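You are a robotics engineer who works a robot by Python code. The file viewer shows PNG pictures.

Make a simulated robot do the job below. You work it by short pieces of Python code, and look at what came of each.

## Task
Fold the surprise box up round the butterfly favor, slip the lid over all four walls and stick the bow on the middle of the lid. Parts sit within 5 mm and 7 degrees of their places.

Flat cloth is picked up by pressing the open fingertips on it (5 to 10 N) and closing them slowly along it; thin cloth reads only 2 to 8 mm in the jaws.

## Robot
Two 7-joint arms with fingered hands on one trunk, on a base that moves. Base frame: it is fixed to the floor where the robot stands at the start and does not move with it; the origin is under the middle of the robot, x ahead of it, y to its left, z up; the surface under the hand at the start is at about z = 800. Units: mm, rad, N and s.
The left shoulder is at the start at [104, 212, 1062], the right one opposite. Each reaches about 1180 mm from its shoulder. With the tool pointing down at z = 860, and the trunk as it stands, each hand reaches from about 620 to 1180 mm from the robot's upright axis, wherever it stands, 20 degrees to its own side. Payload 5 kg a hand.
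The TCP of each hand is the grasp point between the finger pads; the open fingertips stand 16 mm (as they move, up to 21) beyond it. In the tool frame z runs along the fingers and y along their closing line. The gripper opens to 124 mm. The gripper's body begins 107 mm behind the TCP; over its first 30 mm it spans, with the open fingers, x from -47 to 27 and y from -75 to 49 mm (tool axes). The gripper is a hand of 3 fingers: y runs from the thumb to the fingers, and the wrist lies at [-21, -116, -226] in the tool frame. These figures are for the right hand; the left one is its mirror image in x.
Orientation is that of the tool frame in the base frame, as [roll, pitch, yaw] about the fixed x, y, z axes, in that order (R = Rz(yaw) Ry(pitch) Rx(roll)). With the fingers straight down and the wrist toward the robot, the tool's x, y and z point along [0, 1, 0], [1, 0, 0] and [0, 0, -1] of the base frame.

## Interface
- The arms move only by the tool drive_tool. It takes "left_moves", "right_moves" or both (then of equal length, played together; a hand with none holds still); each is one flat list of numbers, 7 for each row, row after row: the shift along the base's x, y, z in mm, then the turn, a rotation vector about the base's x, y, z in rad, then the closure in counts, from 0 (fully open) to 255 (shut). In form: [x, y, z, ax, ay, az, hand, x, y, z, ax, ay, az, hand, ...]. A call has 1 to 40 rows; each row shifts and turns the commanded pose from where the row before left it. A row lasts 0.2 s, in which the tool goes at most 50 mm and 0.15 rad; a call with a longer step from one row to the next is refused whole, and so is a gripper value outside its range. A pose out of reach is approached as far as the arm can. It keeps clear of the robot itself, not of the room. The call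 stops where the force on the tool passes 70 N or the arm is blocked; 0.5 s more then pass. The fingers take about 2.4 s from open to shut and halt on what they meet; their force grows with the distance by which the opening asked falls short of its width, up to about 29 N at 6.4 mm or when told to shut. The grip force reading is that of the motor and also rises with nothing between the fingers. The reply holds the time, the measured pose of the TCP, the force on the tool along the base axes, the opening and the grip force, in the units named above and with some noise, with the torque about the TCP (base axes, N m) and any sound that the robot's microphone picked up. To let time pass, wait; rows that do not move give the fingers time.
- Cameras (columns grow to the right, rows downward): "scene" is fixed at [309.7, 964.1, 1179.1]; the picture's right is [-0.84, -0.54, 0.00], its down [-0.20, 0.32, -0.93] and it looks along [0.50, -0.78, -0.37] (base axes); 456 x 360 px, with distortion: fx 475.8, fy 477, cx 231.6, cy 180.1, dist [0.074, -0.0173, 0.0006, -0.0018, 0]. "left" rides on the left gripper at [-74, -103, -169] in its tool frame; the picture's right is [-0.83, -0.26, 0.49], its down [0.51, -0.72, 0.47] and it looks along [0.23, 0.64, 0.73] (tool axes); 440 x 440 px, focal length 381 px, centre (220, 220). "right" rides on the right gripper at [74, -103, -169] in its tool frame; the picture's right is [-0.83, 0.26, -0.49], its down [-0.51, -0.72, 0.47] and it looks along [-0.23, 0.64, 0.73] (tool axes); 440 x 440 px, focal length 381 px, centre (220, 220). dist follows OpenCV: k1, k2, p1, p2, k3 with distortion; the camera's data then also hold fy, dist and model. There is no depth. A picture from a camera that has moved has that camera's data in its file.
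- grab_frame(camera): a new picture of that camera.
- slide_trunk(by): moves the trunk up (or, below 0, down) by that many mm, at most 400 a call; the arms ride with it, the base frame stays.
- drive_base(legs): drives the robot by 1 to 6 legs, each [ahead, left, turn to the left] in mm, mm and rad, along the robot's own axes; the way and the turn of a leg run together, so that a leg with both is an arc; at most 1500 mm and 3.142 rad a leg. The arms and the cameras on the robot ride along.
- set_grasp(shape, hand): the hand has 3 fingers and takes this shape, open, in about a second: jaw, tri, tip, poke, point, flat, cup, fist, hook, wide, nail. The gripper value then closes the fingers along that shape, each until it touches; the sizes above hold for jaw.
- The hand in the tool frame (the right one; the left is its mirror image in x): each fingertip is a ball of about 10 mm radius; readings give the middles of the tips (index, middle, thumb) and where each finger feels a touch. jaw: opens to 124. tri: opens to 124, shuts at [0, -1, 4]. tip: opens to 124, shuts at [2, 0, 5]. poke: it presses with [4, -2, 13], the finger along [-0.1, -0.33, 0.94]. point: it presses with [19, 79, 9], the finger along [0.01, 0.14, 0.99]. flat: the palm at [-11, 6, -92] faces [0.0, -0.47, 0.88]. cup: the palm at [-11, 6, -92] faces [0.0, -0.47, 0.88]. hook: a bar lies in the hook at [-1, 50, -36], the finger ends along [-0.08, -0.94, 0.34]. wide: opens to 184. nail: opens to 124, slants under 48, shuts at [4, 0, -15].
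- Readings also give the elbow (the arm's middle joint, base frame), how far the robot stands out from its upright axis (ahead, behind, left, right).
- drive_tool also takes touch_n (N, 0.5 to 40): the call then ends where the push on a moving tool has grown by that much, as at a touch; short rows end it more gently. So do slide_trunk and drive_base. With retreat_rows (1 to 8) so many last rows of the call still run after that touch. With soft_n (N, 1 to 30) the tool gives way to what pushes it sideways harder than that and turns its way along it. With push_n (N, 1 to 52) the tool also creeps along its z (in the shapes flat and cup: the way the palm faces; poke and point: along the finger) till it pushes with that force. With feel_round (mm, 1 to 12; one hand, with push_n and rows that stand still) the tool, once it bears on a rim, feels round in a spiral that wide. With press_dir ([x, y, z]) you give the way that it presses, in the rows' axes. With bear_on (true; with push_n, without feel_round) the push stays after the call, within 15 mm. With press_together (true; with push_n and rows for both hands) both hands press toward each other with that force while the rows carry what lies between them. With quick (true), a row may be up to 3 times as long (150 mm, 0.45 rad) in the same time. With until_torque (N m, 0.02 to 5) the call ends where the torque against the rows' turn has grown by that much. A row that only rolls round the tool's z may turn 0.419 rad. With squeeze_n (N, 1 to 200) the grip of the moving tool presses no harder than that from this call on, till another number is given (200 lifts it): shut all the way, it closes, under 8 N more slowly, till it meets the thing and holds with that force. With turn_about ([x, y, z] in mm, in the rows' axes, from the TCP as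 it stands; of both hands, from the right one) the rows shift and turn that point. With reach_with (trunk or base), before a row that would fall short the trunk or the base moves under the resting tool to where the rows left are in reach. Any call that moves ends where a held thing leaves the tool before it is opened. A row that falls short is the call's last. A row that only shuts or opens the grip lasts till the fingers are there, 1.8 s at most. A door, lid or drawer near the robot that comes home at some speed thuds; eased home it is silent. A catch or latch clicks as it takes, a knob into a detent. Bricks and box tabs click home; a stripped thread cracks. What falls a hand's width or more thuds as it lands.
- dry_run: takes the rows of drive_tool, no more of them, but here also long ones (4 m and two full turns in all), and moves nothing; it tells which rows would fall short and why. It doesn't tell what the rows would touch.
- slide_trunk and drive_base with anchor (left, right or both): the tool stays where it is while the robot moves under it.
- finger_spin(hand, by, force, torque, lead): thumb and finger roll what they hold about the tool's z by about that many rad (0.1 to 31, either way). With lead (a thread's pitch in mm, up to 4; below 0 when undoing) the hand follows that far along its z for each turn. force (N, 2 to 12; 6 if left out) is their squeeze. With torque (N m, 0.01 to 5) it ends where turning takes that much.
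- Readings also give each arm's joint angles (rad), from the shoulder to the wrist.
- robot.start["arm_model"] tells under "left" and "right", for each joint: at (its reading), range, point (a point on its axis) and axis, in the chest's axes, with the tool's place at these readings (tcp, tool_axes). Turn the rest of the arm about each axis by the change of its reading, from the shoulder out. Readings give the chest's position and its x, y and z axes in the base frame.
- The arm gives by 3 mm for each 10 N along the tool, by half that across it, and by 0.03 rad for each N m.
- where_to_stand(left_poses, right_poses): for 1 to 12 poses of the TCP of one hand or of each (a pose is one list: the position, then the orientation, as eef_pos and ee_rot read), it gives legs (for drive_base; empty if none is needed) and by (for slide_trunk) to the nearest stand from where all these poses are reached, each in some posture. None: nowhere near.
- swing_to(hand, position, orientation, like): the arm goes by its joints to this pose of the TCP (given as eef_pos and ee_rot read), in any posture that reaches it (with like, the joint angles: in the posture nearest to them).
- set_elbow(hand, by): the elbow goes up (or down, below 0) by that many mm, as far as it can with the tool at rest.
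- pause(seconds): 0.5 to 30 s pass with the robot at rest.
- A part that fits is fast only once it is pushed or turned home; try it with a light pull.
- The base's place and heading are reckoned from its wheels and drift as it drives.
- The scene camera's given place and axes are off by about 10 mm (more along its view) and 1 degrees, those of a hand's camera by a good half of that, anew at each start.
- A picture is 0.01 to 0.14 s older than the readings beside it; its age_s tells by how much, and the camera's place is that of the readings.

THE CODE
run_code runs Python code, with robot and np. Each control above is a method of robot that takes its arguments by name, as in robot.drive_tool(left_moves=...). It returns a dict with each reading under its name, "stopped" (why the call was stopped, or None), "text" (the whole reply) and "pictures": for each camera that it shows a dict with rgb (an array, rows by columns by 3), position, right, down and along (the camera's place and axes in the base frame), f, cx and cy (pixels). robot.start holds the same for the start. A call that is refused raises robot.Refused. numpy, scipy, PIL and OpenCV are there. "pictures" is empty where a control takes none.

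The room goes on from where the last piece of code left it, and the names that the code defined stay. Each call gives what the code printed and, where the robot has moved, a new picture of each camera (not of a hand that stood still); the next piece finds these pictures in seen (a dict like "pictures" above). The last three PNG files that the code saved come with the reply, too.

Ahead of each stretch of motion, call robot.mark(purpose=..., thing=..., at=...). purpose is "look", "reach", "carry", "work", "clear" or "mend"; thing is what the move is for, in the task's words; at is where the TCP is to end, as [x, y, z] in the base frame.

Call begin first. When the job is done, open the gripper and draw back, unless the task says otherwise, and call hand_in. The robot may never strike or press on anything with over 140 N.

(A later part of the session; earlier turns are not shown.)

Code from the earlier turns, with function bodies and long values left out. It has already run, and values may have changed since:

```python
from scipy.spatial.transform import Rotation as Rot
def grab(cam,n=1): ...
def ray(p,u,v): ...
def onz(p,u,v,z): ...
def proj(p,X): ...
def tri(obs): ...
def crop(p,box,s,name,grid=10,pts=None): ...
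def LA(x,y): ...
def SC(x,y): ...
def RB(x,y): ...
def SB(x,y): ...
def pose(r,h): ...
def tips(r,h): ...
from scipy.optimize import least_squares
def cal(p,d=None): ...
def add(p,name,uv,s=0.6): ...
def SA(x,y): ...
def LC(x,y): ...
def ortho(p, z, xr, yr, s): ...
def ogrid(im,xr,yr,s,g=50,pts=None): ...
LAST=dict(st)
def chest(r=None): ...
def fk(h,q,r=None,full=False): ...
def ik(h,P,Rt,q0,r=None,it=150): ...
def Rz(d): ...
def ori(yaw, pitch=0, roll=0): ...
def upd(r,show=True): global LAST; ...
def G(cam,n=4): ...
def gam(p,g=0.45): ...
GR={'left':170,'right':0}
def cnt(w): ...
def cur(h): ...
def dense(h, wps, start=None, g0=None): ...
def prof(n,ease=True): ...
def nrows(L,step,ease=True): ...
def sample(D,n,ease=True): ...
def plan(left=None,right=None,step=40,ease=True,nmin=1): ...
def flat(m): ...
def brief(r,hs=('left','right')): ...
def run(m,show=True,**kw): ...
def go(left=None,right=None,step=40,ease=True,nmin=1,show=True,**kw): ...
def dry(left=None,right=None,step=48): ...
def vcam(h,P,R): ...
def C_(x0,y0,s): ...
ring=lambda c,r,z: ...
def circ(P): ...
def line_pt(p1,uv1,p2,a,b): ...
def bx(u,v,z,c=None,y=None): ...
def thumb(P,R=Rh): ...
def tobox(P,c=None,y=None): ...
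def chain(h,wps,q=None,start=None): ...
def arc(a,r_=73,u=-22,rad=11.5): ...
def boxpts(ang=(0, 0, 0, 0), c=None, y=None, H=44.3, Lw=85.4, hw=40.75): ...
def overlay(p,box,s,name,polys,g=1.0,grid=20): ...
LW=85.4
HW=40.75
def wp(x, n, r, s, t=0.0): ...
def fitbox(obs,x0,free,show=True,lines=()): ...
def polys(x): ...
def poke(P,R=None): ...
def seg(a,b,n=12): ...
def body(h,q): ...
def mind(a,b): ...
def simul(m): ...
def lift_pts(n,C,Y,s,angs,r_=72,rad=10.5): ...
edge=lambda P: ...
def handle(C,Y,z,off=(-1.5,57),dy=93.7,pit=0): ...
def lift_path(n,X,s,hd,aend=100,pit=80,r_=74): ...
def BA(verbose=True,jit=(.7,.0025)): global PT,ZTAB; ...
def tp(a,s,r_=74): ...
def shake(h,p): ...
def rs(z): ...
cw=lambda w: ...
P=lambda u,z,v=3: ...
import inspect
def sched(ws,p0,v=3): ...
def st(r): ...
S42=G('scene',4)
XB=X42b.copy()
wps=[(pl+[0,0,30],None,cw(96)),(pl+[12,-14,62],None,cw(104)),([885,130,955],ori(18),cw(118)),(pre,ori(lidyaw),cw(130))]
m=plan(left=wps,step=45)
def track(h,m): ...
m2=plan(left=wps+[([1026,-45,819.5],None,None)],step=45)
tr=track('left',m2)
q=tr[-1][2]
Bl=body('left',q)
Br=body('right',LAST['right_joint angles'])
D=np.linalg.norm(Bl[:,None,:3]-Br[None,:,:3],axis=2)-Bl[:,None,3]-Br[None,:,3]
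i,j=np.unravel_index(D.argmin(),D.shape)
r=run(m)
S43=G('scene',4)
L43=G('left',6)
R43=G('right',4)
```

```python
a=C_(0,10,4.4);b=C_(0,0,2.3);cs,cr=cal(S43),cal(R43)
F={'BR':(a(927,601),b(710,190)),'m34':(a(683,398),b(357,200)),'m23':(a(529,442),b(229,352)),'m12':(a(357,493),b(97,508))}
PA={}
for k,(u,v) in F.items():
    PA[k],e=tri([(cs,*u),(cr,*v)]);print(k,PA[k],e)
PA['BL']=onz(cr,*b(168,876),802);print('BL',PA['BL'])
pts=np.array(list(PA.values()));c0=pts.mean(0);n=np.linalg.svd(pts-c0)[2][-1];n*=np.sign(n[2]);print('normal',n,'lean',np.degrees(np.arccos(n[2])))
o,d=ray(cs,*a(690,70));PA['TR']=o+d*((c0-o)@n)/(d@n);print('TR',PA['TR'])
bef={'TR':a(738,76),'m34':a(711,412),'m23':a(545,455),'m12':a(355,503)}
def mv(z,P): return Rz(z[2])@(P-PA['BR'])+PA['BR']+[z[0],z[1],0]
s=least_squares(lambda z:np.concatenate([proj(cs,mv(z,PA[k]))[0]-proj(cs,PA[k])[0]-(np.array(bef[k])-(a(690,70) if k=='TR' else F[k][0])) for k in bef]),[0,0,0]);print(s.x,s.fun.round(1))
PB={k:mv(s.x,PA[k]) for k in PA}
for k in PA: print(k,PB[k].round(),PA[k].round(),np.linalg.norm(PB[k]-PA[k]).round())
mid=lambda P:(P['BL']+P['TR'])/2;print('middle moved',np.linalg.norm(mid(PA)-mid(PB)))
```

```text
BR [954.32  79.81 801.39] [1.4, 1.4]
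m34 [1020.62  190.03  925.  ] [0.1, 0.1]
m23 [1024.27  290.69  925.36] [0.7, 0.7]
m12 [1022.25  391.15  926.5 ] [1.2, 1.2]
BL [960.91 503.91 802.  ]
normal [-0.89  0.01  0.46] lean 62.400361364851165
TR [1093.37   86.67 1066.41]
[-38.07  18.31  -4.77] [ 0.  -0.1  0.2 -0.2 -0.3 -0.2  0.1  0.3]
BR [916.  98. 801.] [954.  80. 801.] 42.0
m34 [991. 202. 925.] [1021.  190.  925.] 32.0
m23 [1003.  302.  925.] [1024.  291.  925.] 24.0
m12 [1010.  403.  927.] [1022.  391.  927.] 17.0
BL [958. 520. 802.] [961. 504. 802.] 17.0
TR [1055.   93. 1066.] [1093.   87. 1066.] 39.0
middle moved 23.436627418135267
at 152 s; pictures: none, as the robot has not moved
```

```python
crop(gam(L43,1.0),(160,220,380,440),4.6,'a.png',20)
crop(gam(S43,1.0),(185,105,255,145),14,'b.png',10)
cl=cal(L43)
def lidpts(x):
    cx,cy,yaw,h,H,rw=x
    q={'FL':(h,h,H),'FR':(h,-h,H),'NR':(-h,-h,H),'NL':(-h,h,H),'NRb':(-h,-h,0),'FRb':(h,-h,0),'NLb':(-h,h,0),'FLb':(h,h,0),'f1':(h,rw,H),'f2':(h,-rw,H),'r1':(rw,-h,H),'r2':(-rw,-h,H),'n1':(-h,rw,H),'n2':(-h,-rw,H),'l1':(rw,h,H),'l2':(-rw,h,H),
       'c1':(rw,rw,H),'c2':(rw,-rw,H),'c3':(-rw,-rw,H),'c4':(-rw,rw,H)}
    return {k:Rz(yaw)@np.array(v,float)+[cx,cy,800] for k,v in q.items()}
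o={'FL':b(405,684),'FR':b(659,543),'NR':b(803,851),'NRb':b(828,869),'FRb':b(689,577),'f1':b(511,624),'f2':b(541,607),'r1':b(713,659),'r2':b(731,696),'n1':b(606,939),'n2':b(647,919),'l1':b(429,803),'l2':b(437,840)}
s=least_squares(lambda x:np.concatenate([proj(cl,lidpts(x)[k])[0]-np.array(v) for k,v in o.items()]),[1026,-45,-5.5,48.5,24,6]);print(s.x,s.fun.round(1));XL=s.x
Lp=lidpts(XL)
crop(gam(S43,1.0),(185,105,255,145),14,'b.png',10,proj(cs,np.array(list(Lp.values()))))
crop(gam(L43,1.0),(160,220,380,440),4.6,'a.png',20,proj(cl,np.array(list(Lp.values()))))
```

```text
[1023.79  -43.29   -6.04   48.31   25.9     5.89] [ 0.2 -0.4 -0.3 -0.3  0.1  0.3  0.3  0.4 -0.6  0.   0.1  0.1  0.4  0.
 -0.1 -0.1 -0.4 -0.1  0.1 -0.7 -0.   0.3  0.2  0.  -0.   0.4]
at 152 s; pictures: b.png, a.png
```

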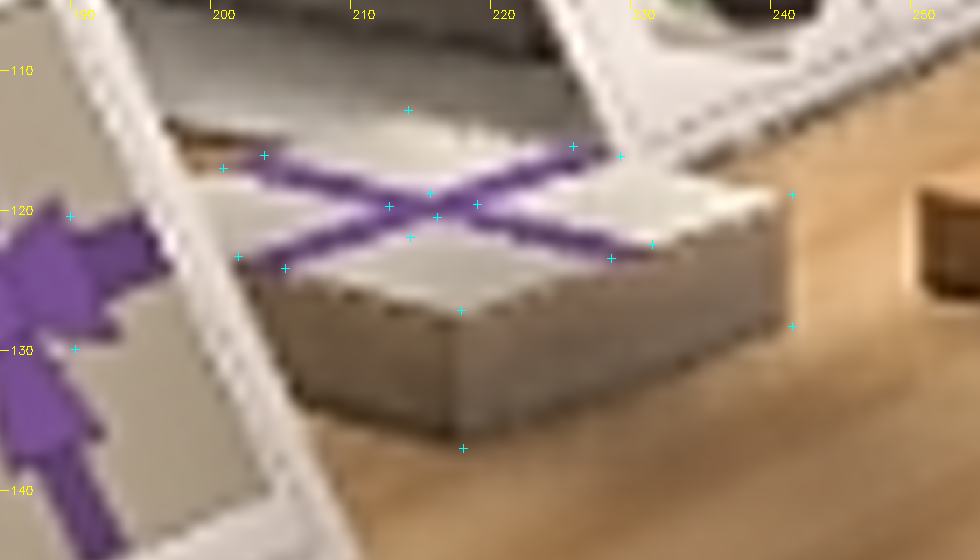

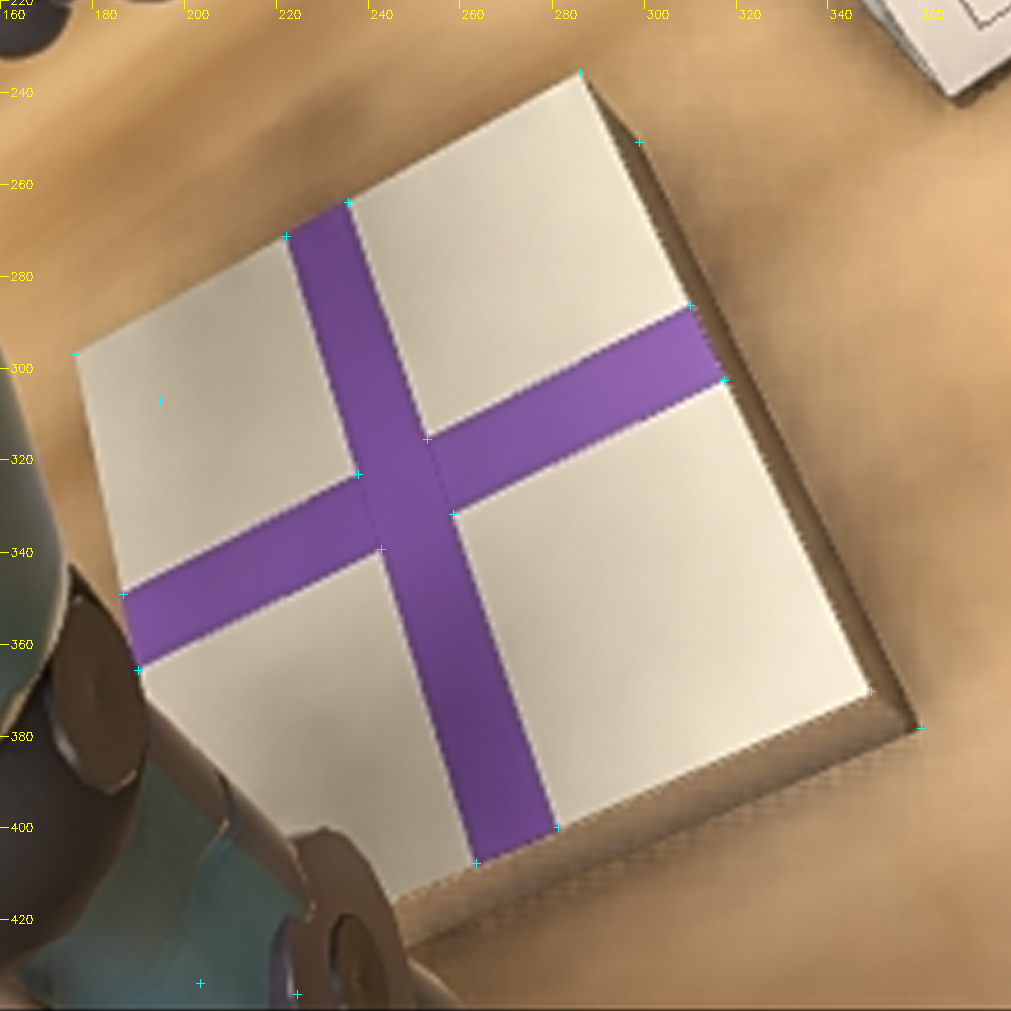

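```python
pg=np.array([XL[0],XL[1],820.5]);Rg=ori(XL[2])
robot.mark(purpose='reach',thing='lid',at=list(map(float,pg)))
m=plan(left=[(pg,Rg,cw(122))],step=24)
Lr=m['left_moves'];Lr[:,6]=cw(130);Lr[-1,6]=cw(120)
Lr=np.r_[Lr,[[0]*6+[cw(w)] for w in (106,90,75,75,75)]]
Rr=np.array([[0]*6+[cw(72)]]*len(Lr))
r=run({'left_moves':Lr,'right_moves':Rr},squeeze_n=10.5)
print([l for l in r['text'].split('\n') if 'touch' in l or 'sound' in l])
S44=G('scene',4);L44=G('left',6);R44=G('right',4)
crop(gam(S44,0.7),(180,60,320,230),5,'a.png',10)
crop(gam(L44,1.0),(80,160,380,440),3.4,'b.png',20)
crop(gam(R44,0.7),(0,100,340,440),3,'c.png',20)
```

```text
t 155.7 stopped None
left [1023.4, -43.2, 822.1] [-3.139, -0.004, 1.473] F [-0.03, -0.09, 0.17] M [-0.01, -0.02, 0.03] w 97.2 10.8 
   q [2.309, 0.215, -1.772, 1.031, 1.255, -0.993, 0.869] elb [579.1, 278.5, 1093.6] tips [[-7.8, 55.5, 5.8], [14.4, 56.0, 4.8], [-0.4, -57.3, 3.7]]
right [732.6, 304.3, 841.3] [3.131, -1.358, 0.699] F [0.11, 0.05, 0.1] M [0.0, -0.01, 0.01] w 83.8 9.7 
   q [1.403, -0.026, -1.251, 1.801, -0.611, -1.555, 2.599] elb [438.3, -164.8, 719.0] tips [[8.5, 52.5, 4.5], [-15.2, 53.7, 4.7], [0.3, -50.9, 3.9]]
  >> left_touch: [[-7.3, 47.6, 7.0], [16.0, 49.2, 5.0], [-0.4, -48.8, 1.5]]
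  >> right_touch: [[8.2, 45.0, 4.7], [-16.7, 46.2, 4.6], [-0.1, -42.9, 3.9]]
['left_touch: [[-7.3, 47.6, 7.0], [16.0, 49.2, 5.0], [-0.4, -48.8, 1.5]]', 'right_touch: [[8.2, 45.0, 4.7], [-16.7, 46.2, 4.6], [-0.1, -42.9, 3.9]]']
at 156 s; pictures: scene, left, a.png, b.png, c.png
```

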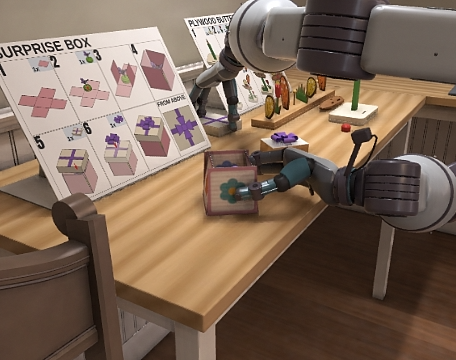

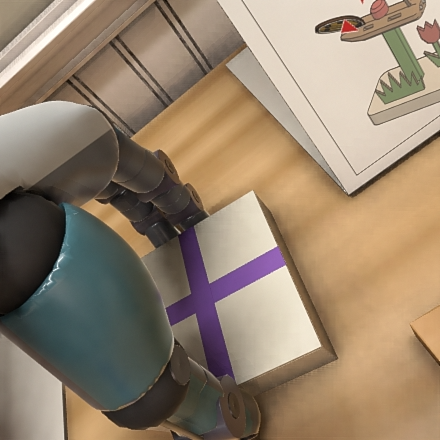

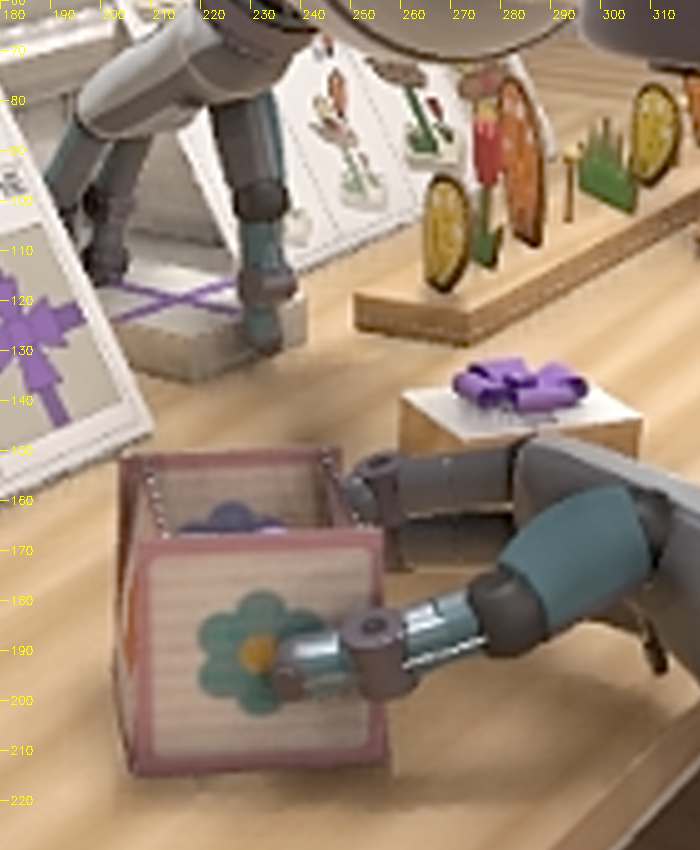

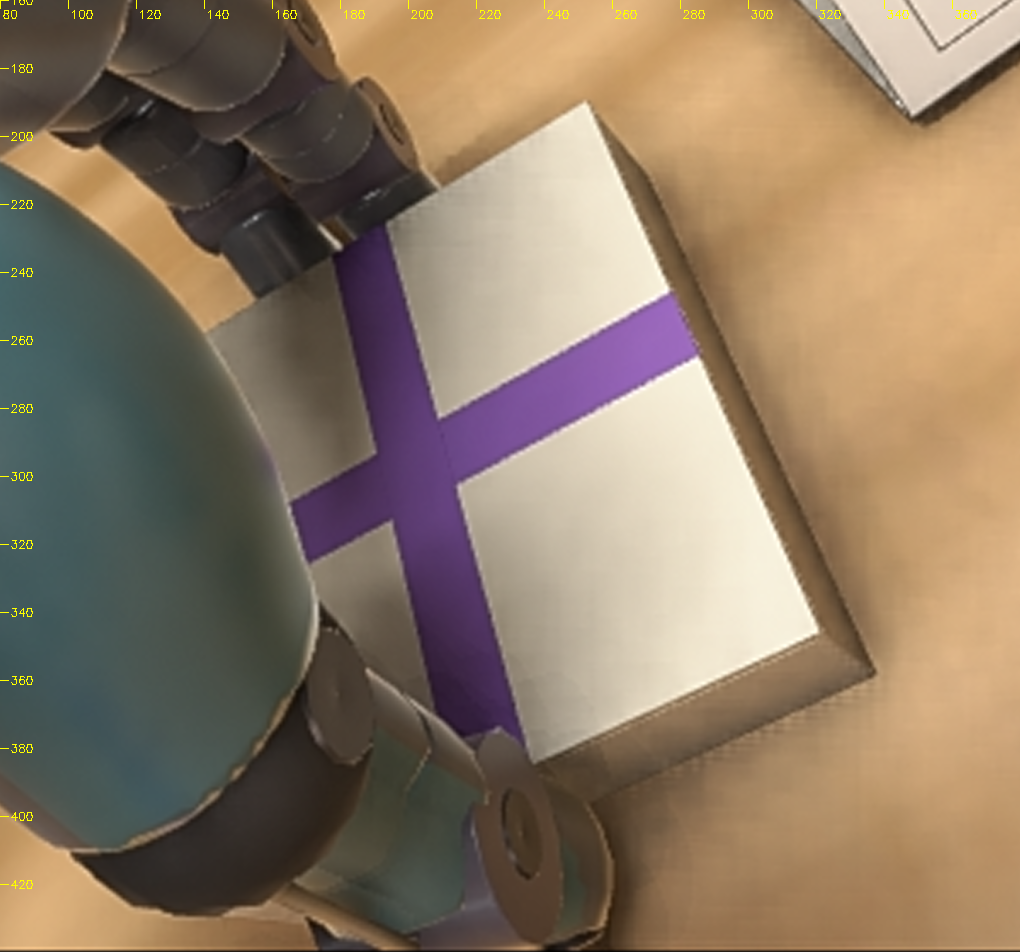

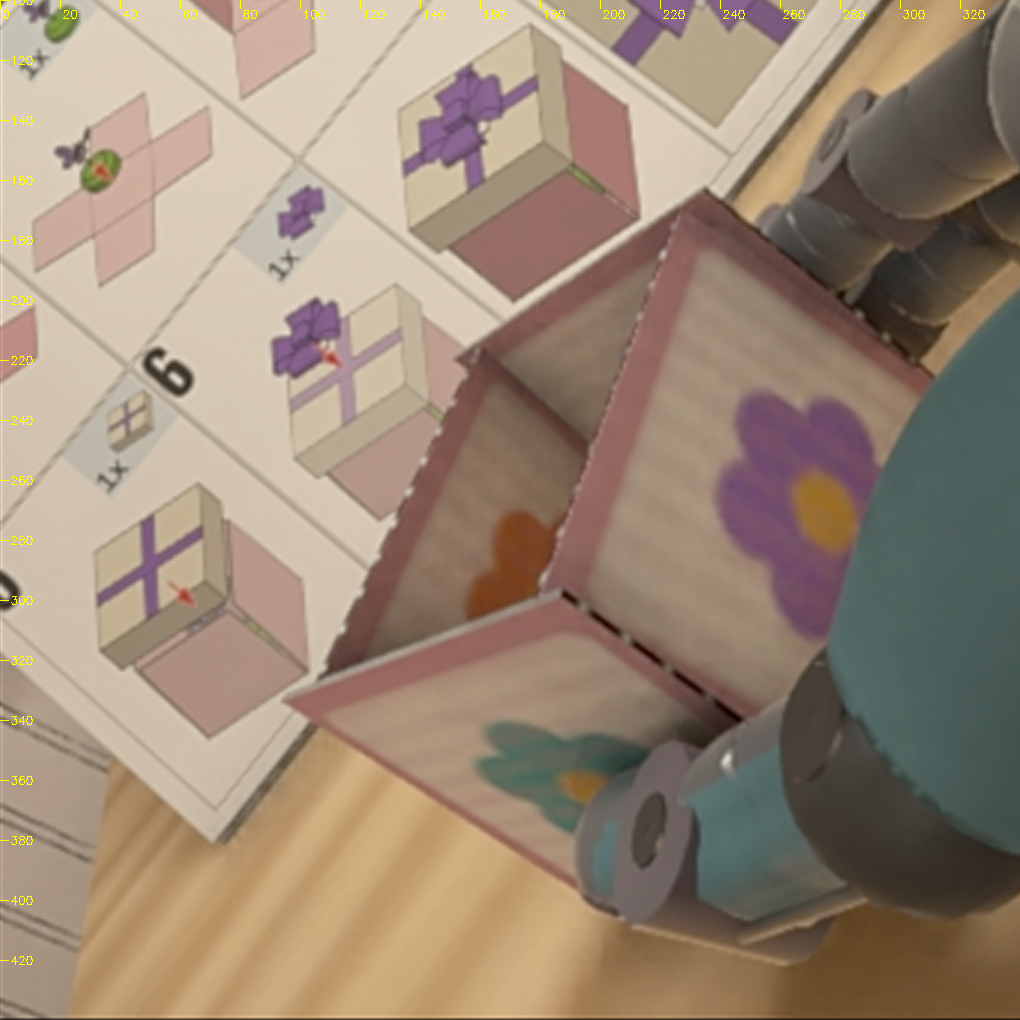

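```python
c=C_(80,160,3.4);cl=cal(L44)
o={'FR':c(586,101),'NR':c(820,631),'NRb':c(876,674),'FRb':c(650,180),'f1':c(333,256),'f2':c(385,222),'r1':c(671,292),'r2':c(700,356),'n2':c(531,763),'c1':c(376,453),'c2':c(439,420),'c3':c(457,485),'c4':c(392,519)}
s=least_squares(lambda x:np.concatenate([proj(cl,lidpts(x)[k])[0]-np.array(v) for k,v in o.items()]),XL);print(s.x,s.fun.round(1));XL2=s.x
pl,Rl=cur('left');off=Rl.T@(np.array([XL2[0],XL2[1],800])-pl);print('lid bottom centre in tool',off,'yaw of tool',np.degrees(np.arctan2(Rl[1,1],Rl[0,1])))
# obstacles as point clouds
uu,vv=np.meshgrid(np.linspace(0,1,60),np.linspace(0,1,45))
SH=PA['BR']+np.outer(uu.ravel(),PA['BL']-PA['BR'])+np.outer(vv.ravel(),PA['TR']-PA['BR'])
BOW=np.array([[787+a,24+b_,850] for a in(-45,0,45) for b_ in(-45,0,45)],float)
KIT=np.array([[x,y,900] for x in np.arange(895,990,15) for y in(-120,-150,-200)]+[[1040+(z-800)*.53,-135,z] for z in np.arange(800,1070,15)],float)
def handpts(h,w,lid=False):
    sx=1 if h=='right' else -1;y=w/2+10
    P=[[9*sx,y,5,11],[-16*sx,y,5,11],[0,-y,4,11],[0,-y-6,-22,14],[0,-y-2,-55,16]]+[[x*sx,max(y+22,70),z,14] for x in(9,-16) for z in(-15,-42)]+[[x*sx,y+5,-65,14] for x in(9,-16)]+[[0,30,-90,35],[0,-30,-120,42],[80*sx,-112,-180,32]]
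    if lid: P+=[[a,b_,z,1] for a in np.linspace(-48,48,5) for b_ in np.linspace(-48,48,5) for z in(22,-3)]
    return np.array(P,float)
def clear(h,m,w,lid=False,obs=None):
    H=handpts(h,w,lid);p,R=cur(h);out={k:[] for k in obs}
    for row in np.array(m[h+'_moves']):
        d={k:1e9 for k in obs}
        for f in(1,2,3):
            pp=p+row[:3]*f/3;RR=Rot.from_rotvec(row[3:6]*f/3).as_matrix()@R;Q=pp+H[:,:3]@RR.T
            for k,O in obs.items(): d[k]=min(d[k],(np.linalg.norm(Q[:,None]-O[None],axis=2)-H[:,3:4]).min())
        p,R=pp,RR
        for k in obs: out[k].append(round(d[k]))
    for k in obs: print(k,out[k])
BX=np.array([bx(u,v,887,XB,XB[2]) for u in np.linspace(-42,42,9) for v in np.linspace(-42,42,9)])
byaw=XB[2]-180
top=np.array([XB[0]+0.3,XB[1]+0.6,926])
wps=[(pl+[-3,0,28],None,None),([940,-32,905],ori(0),None),([835,95,935],ori(18),None),([768,250,940],ori(36),None),(top,ori(byaw),None)]
m=plan(left=wps,step=42)
clear('left',m,97,True,{'sheet':SH,'bow':BOW,'kit':KIT,'box':BX});simul(m);print(robot.dry_run(**flat(m))['text'])
```

```text
[1021.48  -44.71   -6.07   47.86   26.65    5.97] [ 0.2  0.2 -0.4 -0.2  0.6  0.4 -0.1 -0.6 -0.2 -0.1  0.3  0.3 -0.3 -0.
 -0.5  0.   0.1 -0.   0.4  0.1 -0.  -0.2 -0.1  0.   0.1  0.1]
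lid bottom centre in tool [-1.78 -1.7  22.1 ] yaw of tool -5.602722585049177
sheet [71, 71, 72, 66, 59, 56, 58, 73, 94, 114, 132, 149, 162, 169, 171]
bow [114, 110, 86, 62, 51, 50, 54, 60, 63, 65, 79, 106, 136, 163, 178]
kit [40, 39, 34, 34, 46, 68, 102, 141, 181, 221, 260, 298, 337, 360, 371]
box [341, 332, 307, 281, 248, 211, 174, 138, 101, 64, 34, 30, 25, 18, 16]
rows 15 chair [336, 335, 323, 311, 301, 289, 278, 269, 265, 263, 264, 265, 262, 258, 257]
arms [36, 52, 74, 91, 105, 112, 116, 117, 116, 113, 111, 110, 110, 108, 107]
table L 85 R [19, 19, 19, 19, 19, 19, 19, 19, 19, 19, 19, 19, 19, 19, 19]
every row is in reach
left fingertips at the last pose, as now bent (base frame): [[798.0, 342.0, 921.0], [783.0, 360.0, 922.0], [705.0, 276.0, 923.0]]
at 156 s; pictures: scene
```

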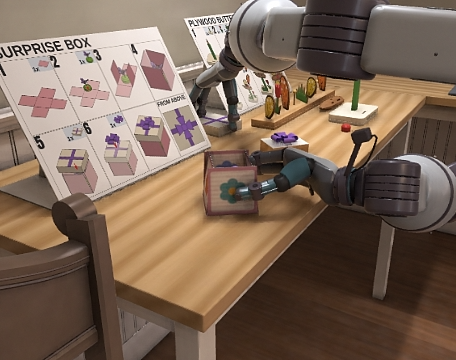

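```python
robot.mark(purpose='carry',thing='lid',at=[float(top[0]),float(top[1]),884.])
r=run(m)
st(r)
S45=G('scene',6);L45=G('left',6);R45=G('right',6)
crop(gam(S45,0.7),(180,100,320,230),7,'a.png',10)
crop(gam(L45,0.9),(100,140,440,440),3,'b.png',20)
crop(gam(R45,0.7),(0,60,340,400),3,'c.png',20)
```

```text
t 159.2 stopped None
left [747.9, 313.6, 925.8] [3.138, 0.003, 2.261] F [-0.4, 0.6, -0.7] M [0.01, 0.01, 0.0] w 97.3 10.5 
   q [2.635, 1.016, -1.874, 2.026, 1.136, -1.587, 1.674] elb [367.0, 600.3, 1162.0] tips [[-7.8, 55.5, 5.8], [14.4, 56.0, 4.8], [-0.4, -57.3, 3.7]]
  >> left_touch: [[-7.5, 48.4, 5.7], [16.1, 48.8, 5.2], [-0.1, -49.7, 2.5]]
  >> right_touch: [[8.0, 44.7, 6.0], [-15.5, 47.0, 4.6], [-0.2, -42.6, 4.2]]
left [ -0.86  -2.11 925.8 ] 97.3 10.5 [array([-56.4,   5.8, 920.2]), array([-56.9, -16.4, 921.2]), array([ 56.4,  -1.8, 921.9])]
right [ 17.12  -4.54 841.5 ] 85.4 9.9 [array([  9.7,  48. , 849.1]), array([ 15.4,  49.4, 824.8]), array([ 13.1, -55.4, 840.9])]
['left_touch: [[-7.5, 48.4, 5.7], [16.1, 48.8, 5.2], [-0.1, -49.7, 2.5]]', 'right_touch: [[8.0, 44.7, 6.0], [-15.5, 47.0, 4.6], [-0.2, -42.6, 4.2]]']
at 159 s; pictures: scene, left, a.png, b.png, c.png
```

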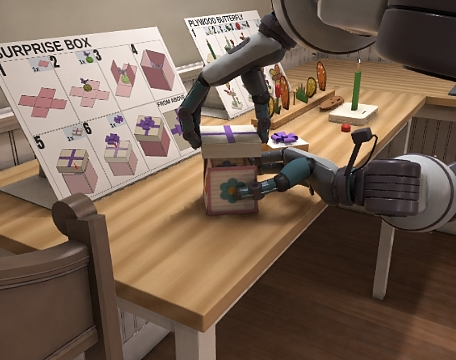

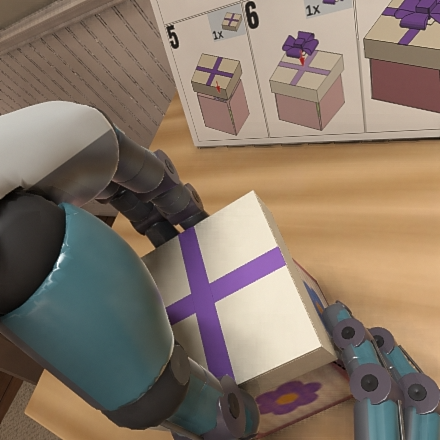

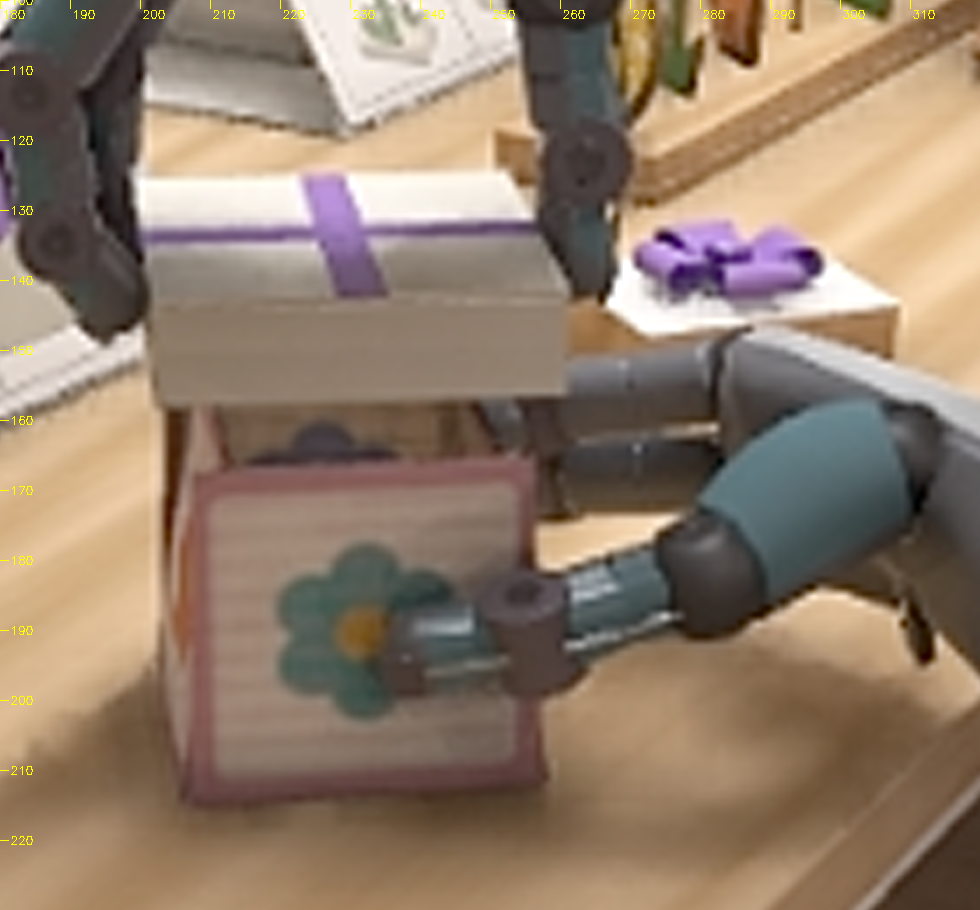

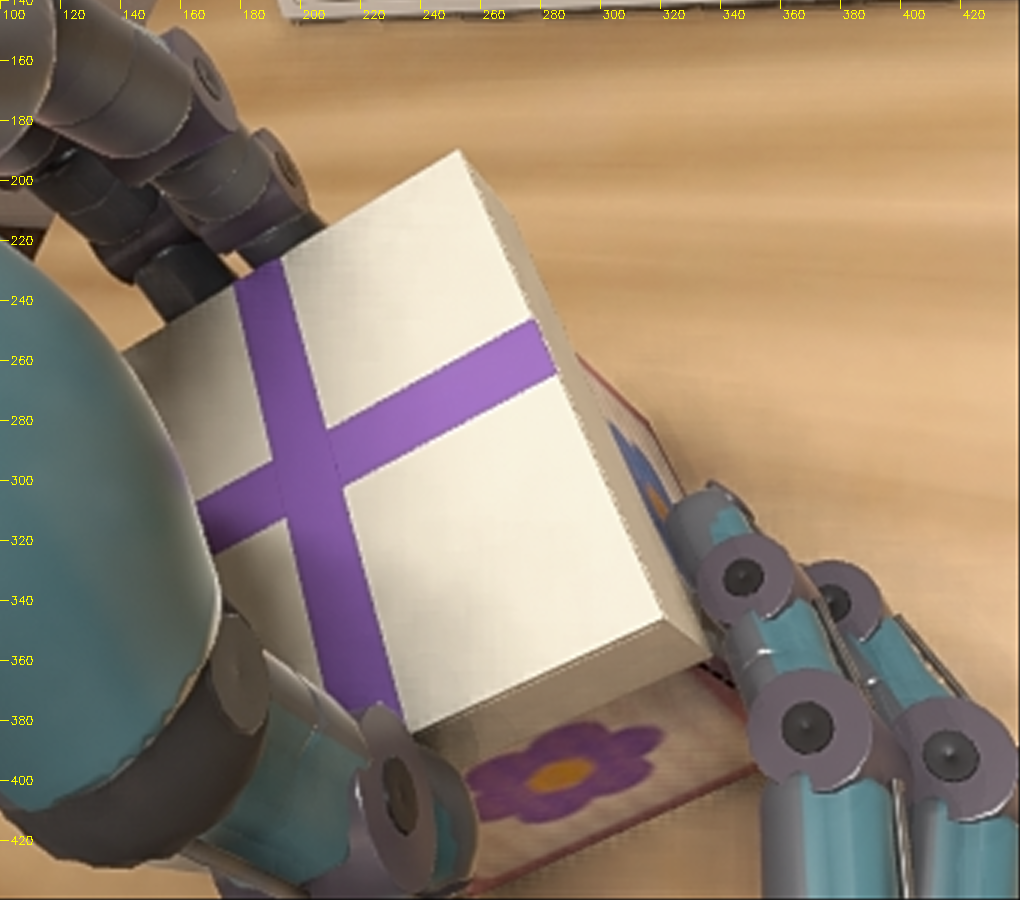

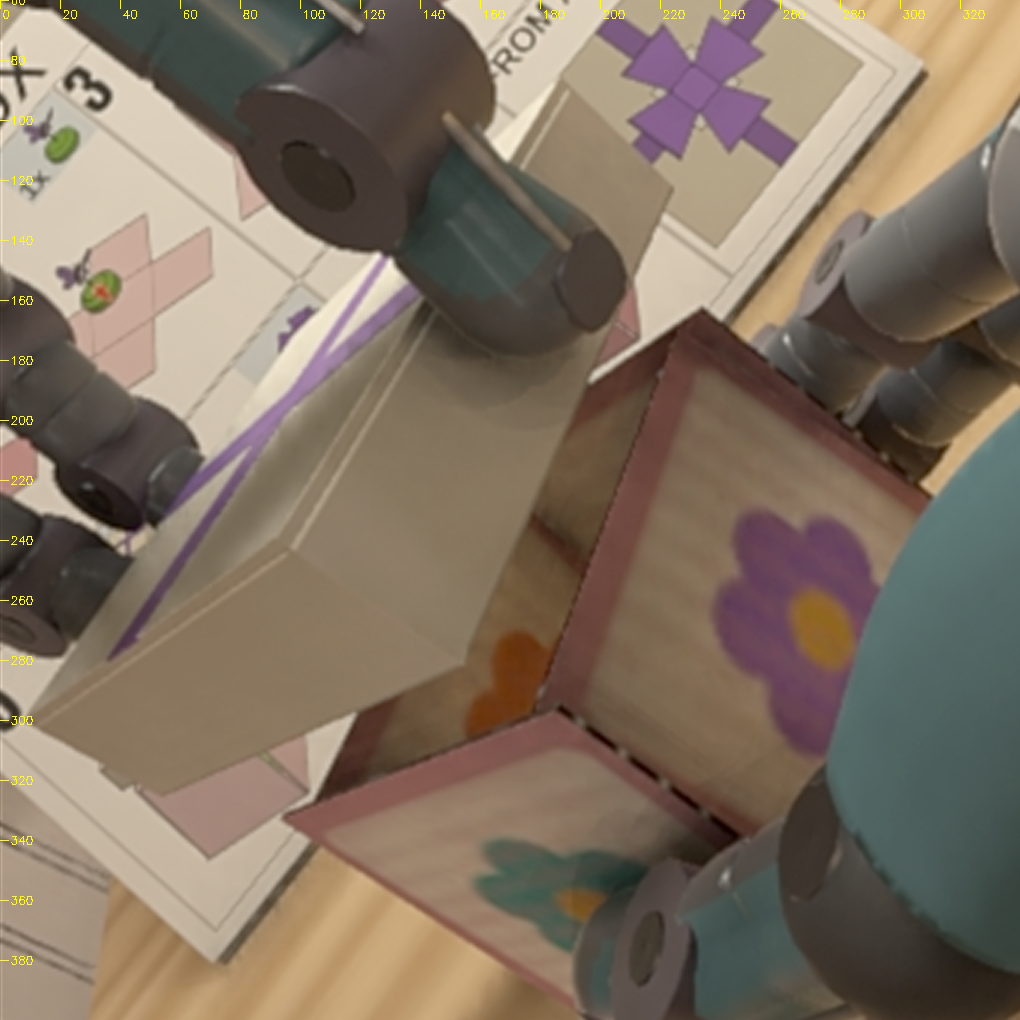

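```python
cR2=C_(0,60,3);cS2=C_(180,100,7);cL=C_(100,140,3)
def lid6(x,h=48.3,H=25,rw=5.9):
    q=lidpts([0,0,0,h,H,rw]);R=Rz(x[3])@Rot.from_rotvec(np.radians([x[4],x[5],0])).as_matrix()
    return {k:R@(v-[0,0,800])+x[:3] for k,v in q.items()}
lo=[(R45,'NL',cR2(286,546)),(R45,'NLb',cR2(466,664)),(R45,'NR',cR2(566,88)),(R45,'NRb',cR2(673,190)),(R45,'FL',cR2(28,722)),(R45,'FLb',cR2(158,795)),
(S45,'NL',cS2(561,289)),(S45,'FLb',cS2(158,407)),(S45,'NLb',cS2(568,394)),(S45,'NR',cS2(503,170)),(S45,'FR',cS2(135,176)),
(L45,'FR',cL(459,149)),(L45,'NR',cL(662,618)),(L45,'NRb',cL(713,657)),(L45,'c1',cL(273,460)),(L45,'c3',cL(343,488)),(L45,'f1',cL(235,283))]
def fitlid(lo,x0,freeH=True):
    cp={id(o[0]):cal(o[0]) for o in lo}
    f=lambda x:np.concatenate([proj(cp[id(p)],lid6(x,x[6],x[7])[k])[0]-np.array(v) for p,k,v in lo]+[[(x[6]-48.3)*1.,(x[7]-25)*.5]])
    s=least_squares(f,x0,loss='soft_l1',f_scale=1.5);print('lid',s.x,s.fun.round(1));return s.x
YL=fitlid(lo,[748,313,904,39,0,0,48.3,25])
YLr=fitlid([o for o in lo if o[0] is not L45],YL)
obs=[(R45,cR2(559,707),'teal',LW,HW,-0.5),(R45,cR2(283,817),'teal',LW,-HW,-0.5),(R45,cR2(702,309),'blue',LW,-HW),(S45,cS2(534,459),'teal',LW,HW),(S45,cS2(192,476),'teal',LW,-HW),(S45,cS2(547,783),'teal',0,HW),(S45,cS2(186,804),'teal',0,-HW)]
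X45=fitbox(obs,XB,[0,1,2,9])
for Y in(YL,YLr): print('lid in box frame',tobox(Y[:3],X45,X45[2]),Y[3]-(X45[2]-180))
Lq=lid6(YL,YL[6],YL[7]);LP=[np.array([Lq[k] for k in ks]) for ks in(('FL','FR','NR','NL'),('FLb','FRb','NRb','NLb'))]
overlay(R45,(0,60,340,400),3,'c.png',polys(X45)+LP,0.7)
overlay(S45,(180,100,320,230),7,'a.png',polys(X45)+LP,0.7)
overlay(L45,(100,140,440,440),3,'b.png',polys(X45)+LP,0.7)
```

```text
lid [750.04 310.1  904.55  39.02  -0.48  -0.89  47.75  24.86] [-0.2  0.1 -0.6  0.9 -1.6 -0.8 -1.   0.9 -0.8  0.   0.5 -0.1  1.2  0.5
 -0.1 -0.5 -0.4 -0.   1.   0.2  0.4  0.2  0.   0.3  1.3  0.2  0.5 -1.1
  1.1  0.4  0.9  0.4  0.   0.9 -0.5 -0.1]
lid [750.91 309.96 904.21  39.05  -0.19  -0.76  48.14  24.68] [ 0.6 -0.4 -0.6  0.3 -0.2 -0.7 -0.1  0.5 -0.2  0.2  0.4 -0.   1.   0.5
 -0.7 -0.4 -0.5 -0.1  0.7  0.4 -0.2  0.5 -0.2 -0.2]
fit [748.48 310.83 220.06  96.83  92.63  99.02  93.     0.47  -0.08   0.63] res [ 0.6  0.5  0.1 -0.6 -0.7  0.6  0.3 -0.9  0.3 -0.9 -2.  -0.3  2.5 -0.4]
lid in box frame [ -0.72   1.56 904.55] -1.0370891894182321
lid in box frame [ -1.29   2.23 904.21] -1.0044409626162576
at 159 s; pictures: c.png, a.png, b.png
```

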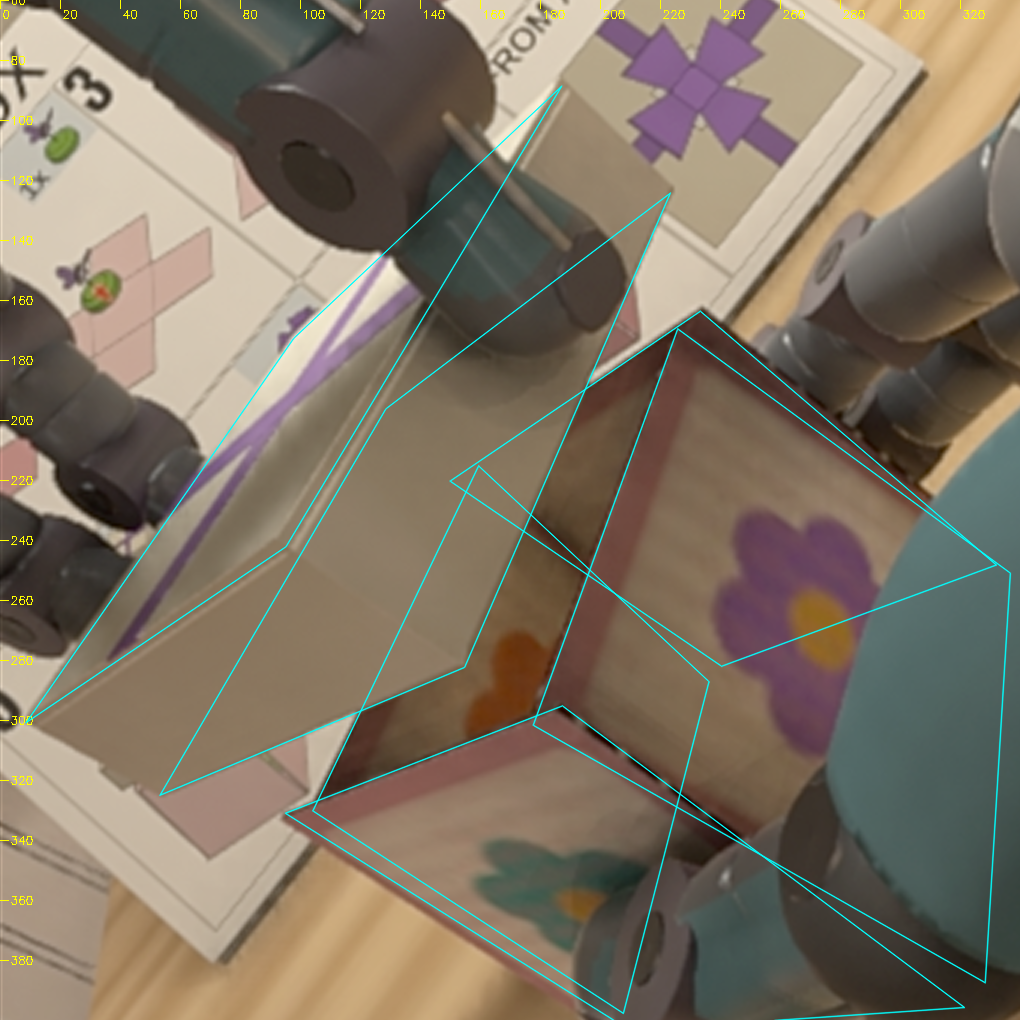

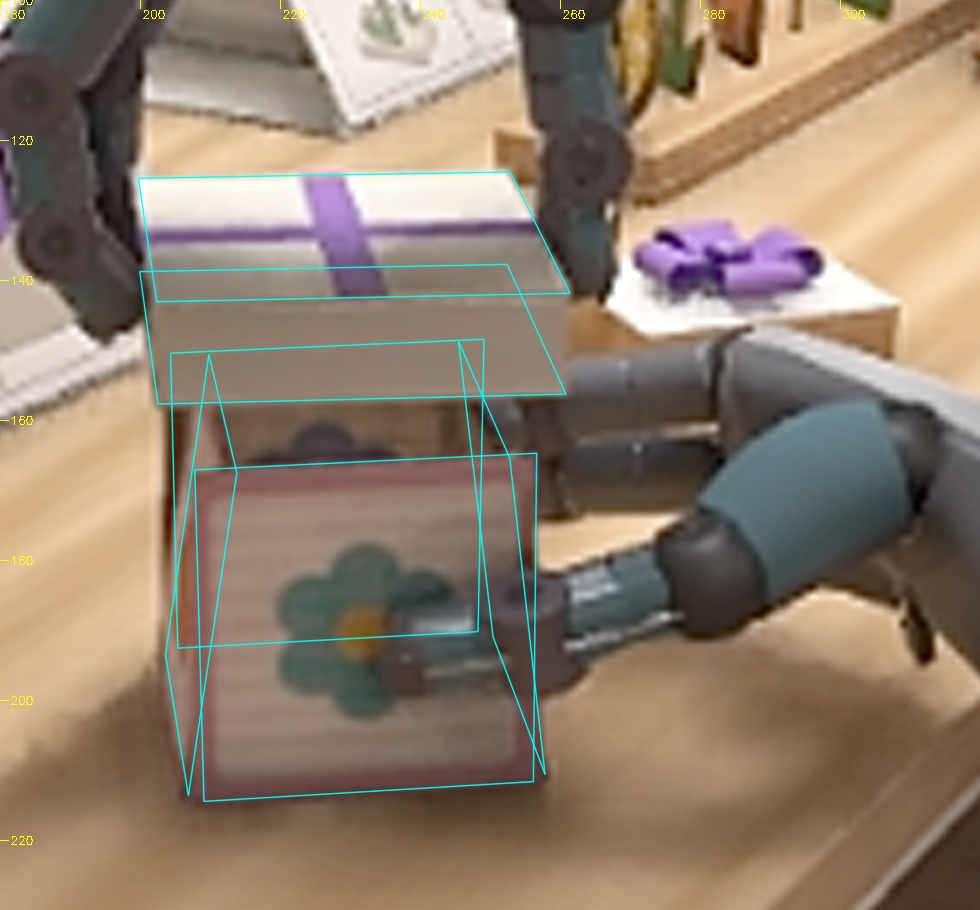

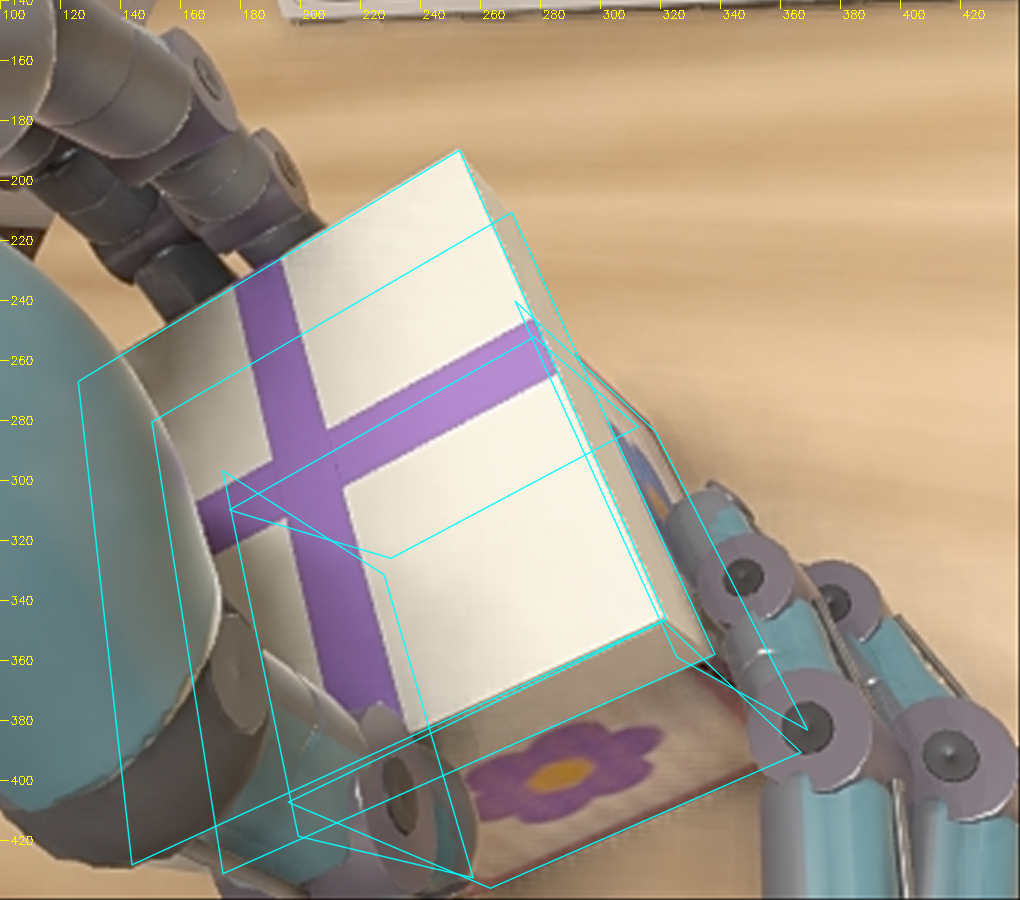

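```python
XB=X45.copy();ud=Rz(XB[2])@np.array([1.,0,0]);vd=Rz(XB[2])@np.array([0,1.,0])
corr=1.0*ud-2.1*vd
rows=[list(corr*0.5+[0,0,-5])+[0,0,np.radians(0.5),GR['left']]]*2+[[0,0,-5,0,0,0,GR['left']]]*5+[[0,0,-3,0,0,0,GR['left']]]*3
robot.mark(purpose='carry',thing='lid',at=list(map(float,cur('left')[0]+corr+[0,0,-41])))
r=run({'left_moves':np.array(rows)},touch_n=3)
st(r);print(LAST['right_wrist_force'])
S46=G('scene',6);L46=G('left',6);R46=G('right',6)
crop(gam(S46,0.7),(180,100,320,230),7,'a.png',10)
crop(gam(L46,0.9),(100,140,440,440),3,'b.png',20)
crop(gam(R46,0.7),(0,60,340,400),3,'c.png',20)
```

```text
t 161.8 stopped stopped in row 10 (left hand): the force on the tool changed by as much as was asked; the commanded pose now lies on the row's line, as far along as the tool got
left [747.4, 312.7, 888.2] [-3.14, 0.009, 2.282] F [0.7, 0.2, 1.1] M [-0.08, 0.0, 0.03] w 97.4 10.9 
   q [2.587, 1.018, -1.899, 2.039, 1.089, -1.559, 1.73] elb [369.1, 601.0, 1150.4] tips [[-7.8, 55.5, 5.8], [15.8, 57.5, 4.9], [-0.4, -57.3, 3.7]]
  >> left_touch: [[-7.7, 49.3, 6.3], [15.7, 49.0, 4.3], [0.5, -49.5, 1.6]]
  >> right_touch: [[7.4, 45.4, 5.7], [-16.5, 46.4, 5.2], [0.5, -42.1, 3.1]]
  >> stopped in row 10 (left hand): the force on the tool changed by as much as was asked; the commanded pose now lies on the row's line, as far along as the tool got
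left [ -0.38  -2.13 888.2 ] 97.4 10.9 [array([-56. ,   5.1, 882.4]), array([-57.7, -18.6, 883.1]), array([ 56.9,  -1. , 884.6])]
right [ 16.99  -5.1  841.1 ] 85.4 10.5 [array([  9.9,  47.5, 848.6]), array([ 15.6,  48.8, 824.4]), array([ 11.8, -55.4, 841.2])]
['left_touch: [[-7.7, 49.3, 6.3], [15.7, 49.0, 4.3], [0.5, -49.5, 1.6]]', 'right_touch: [[7.4, 45.4, 5.7], [-16.5, 46.4, 5.2], [0.5, -42.1, 3.1]]', "stopped in row 10 (left hand): the force on the tool changed by as much as was asked; the commanded pose now lies on the row's line, as far along as the tool got"]
[0.1, -0.5, -0.4]
at 162 s; pictures: scene, left, a.png, b.png, c.png
```

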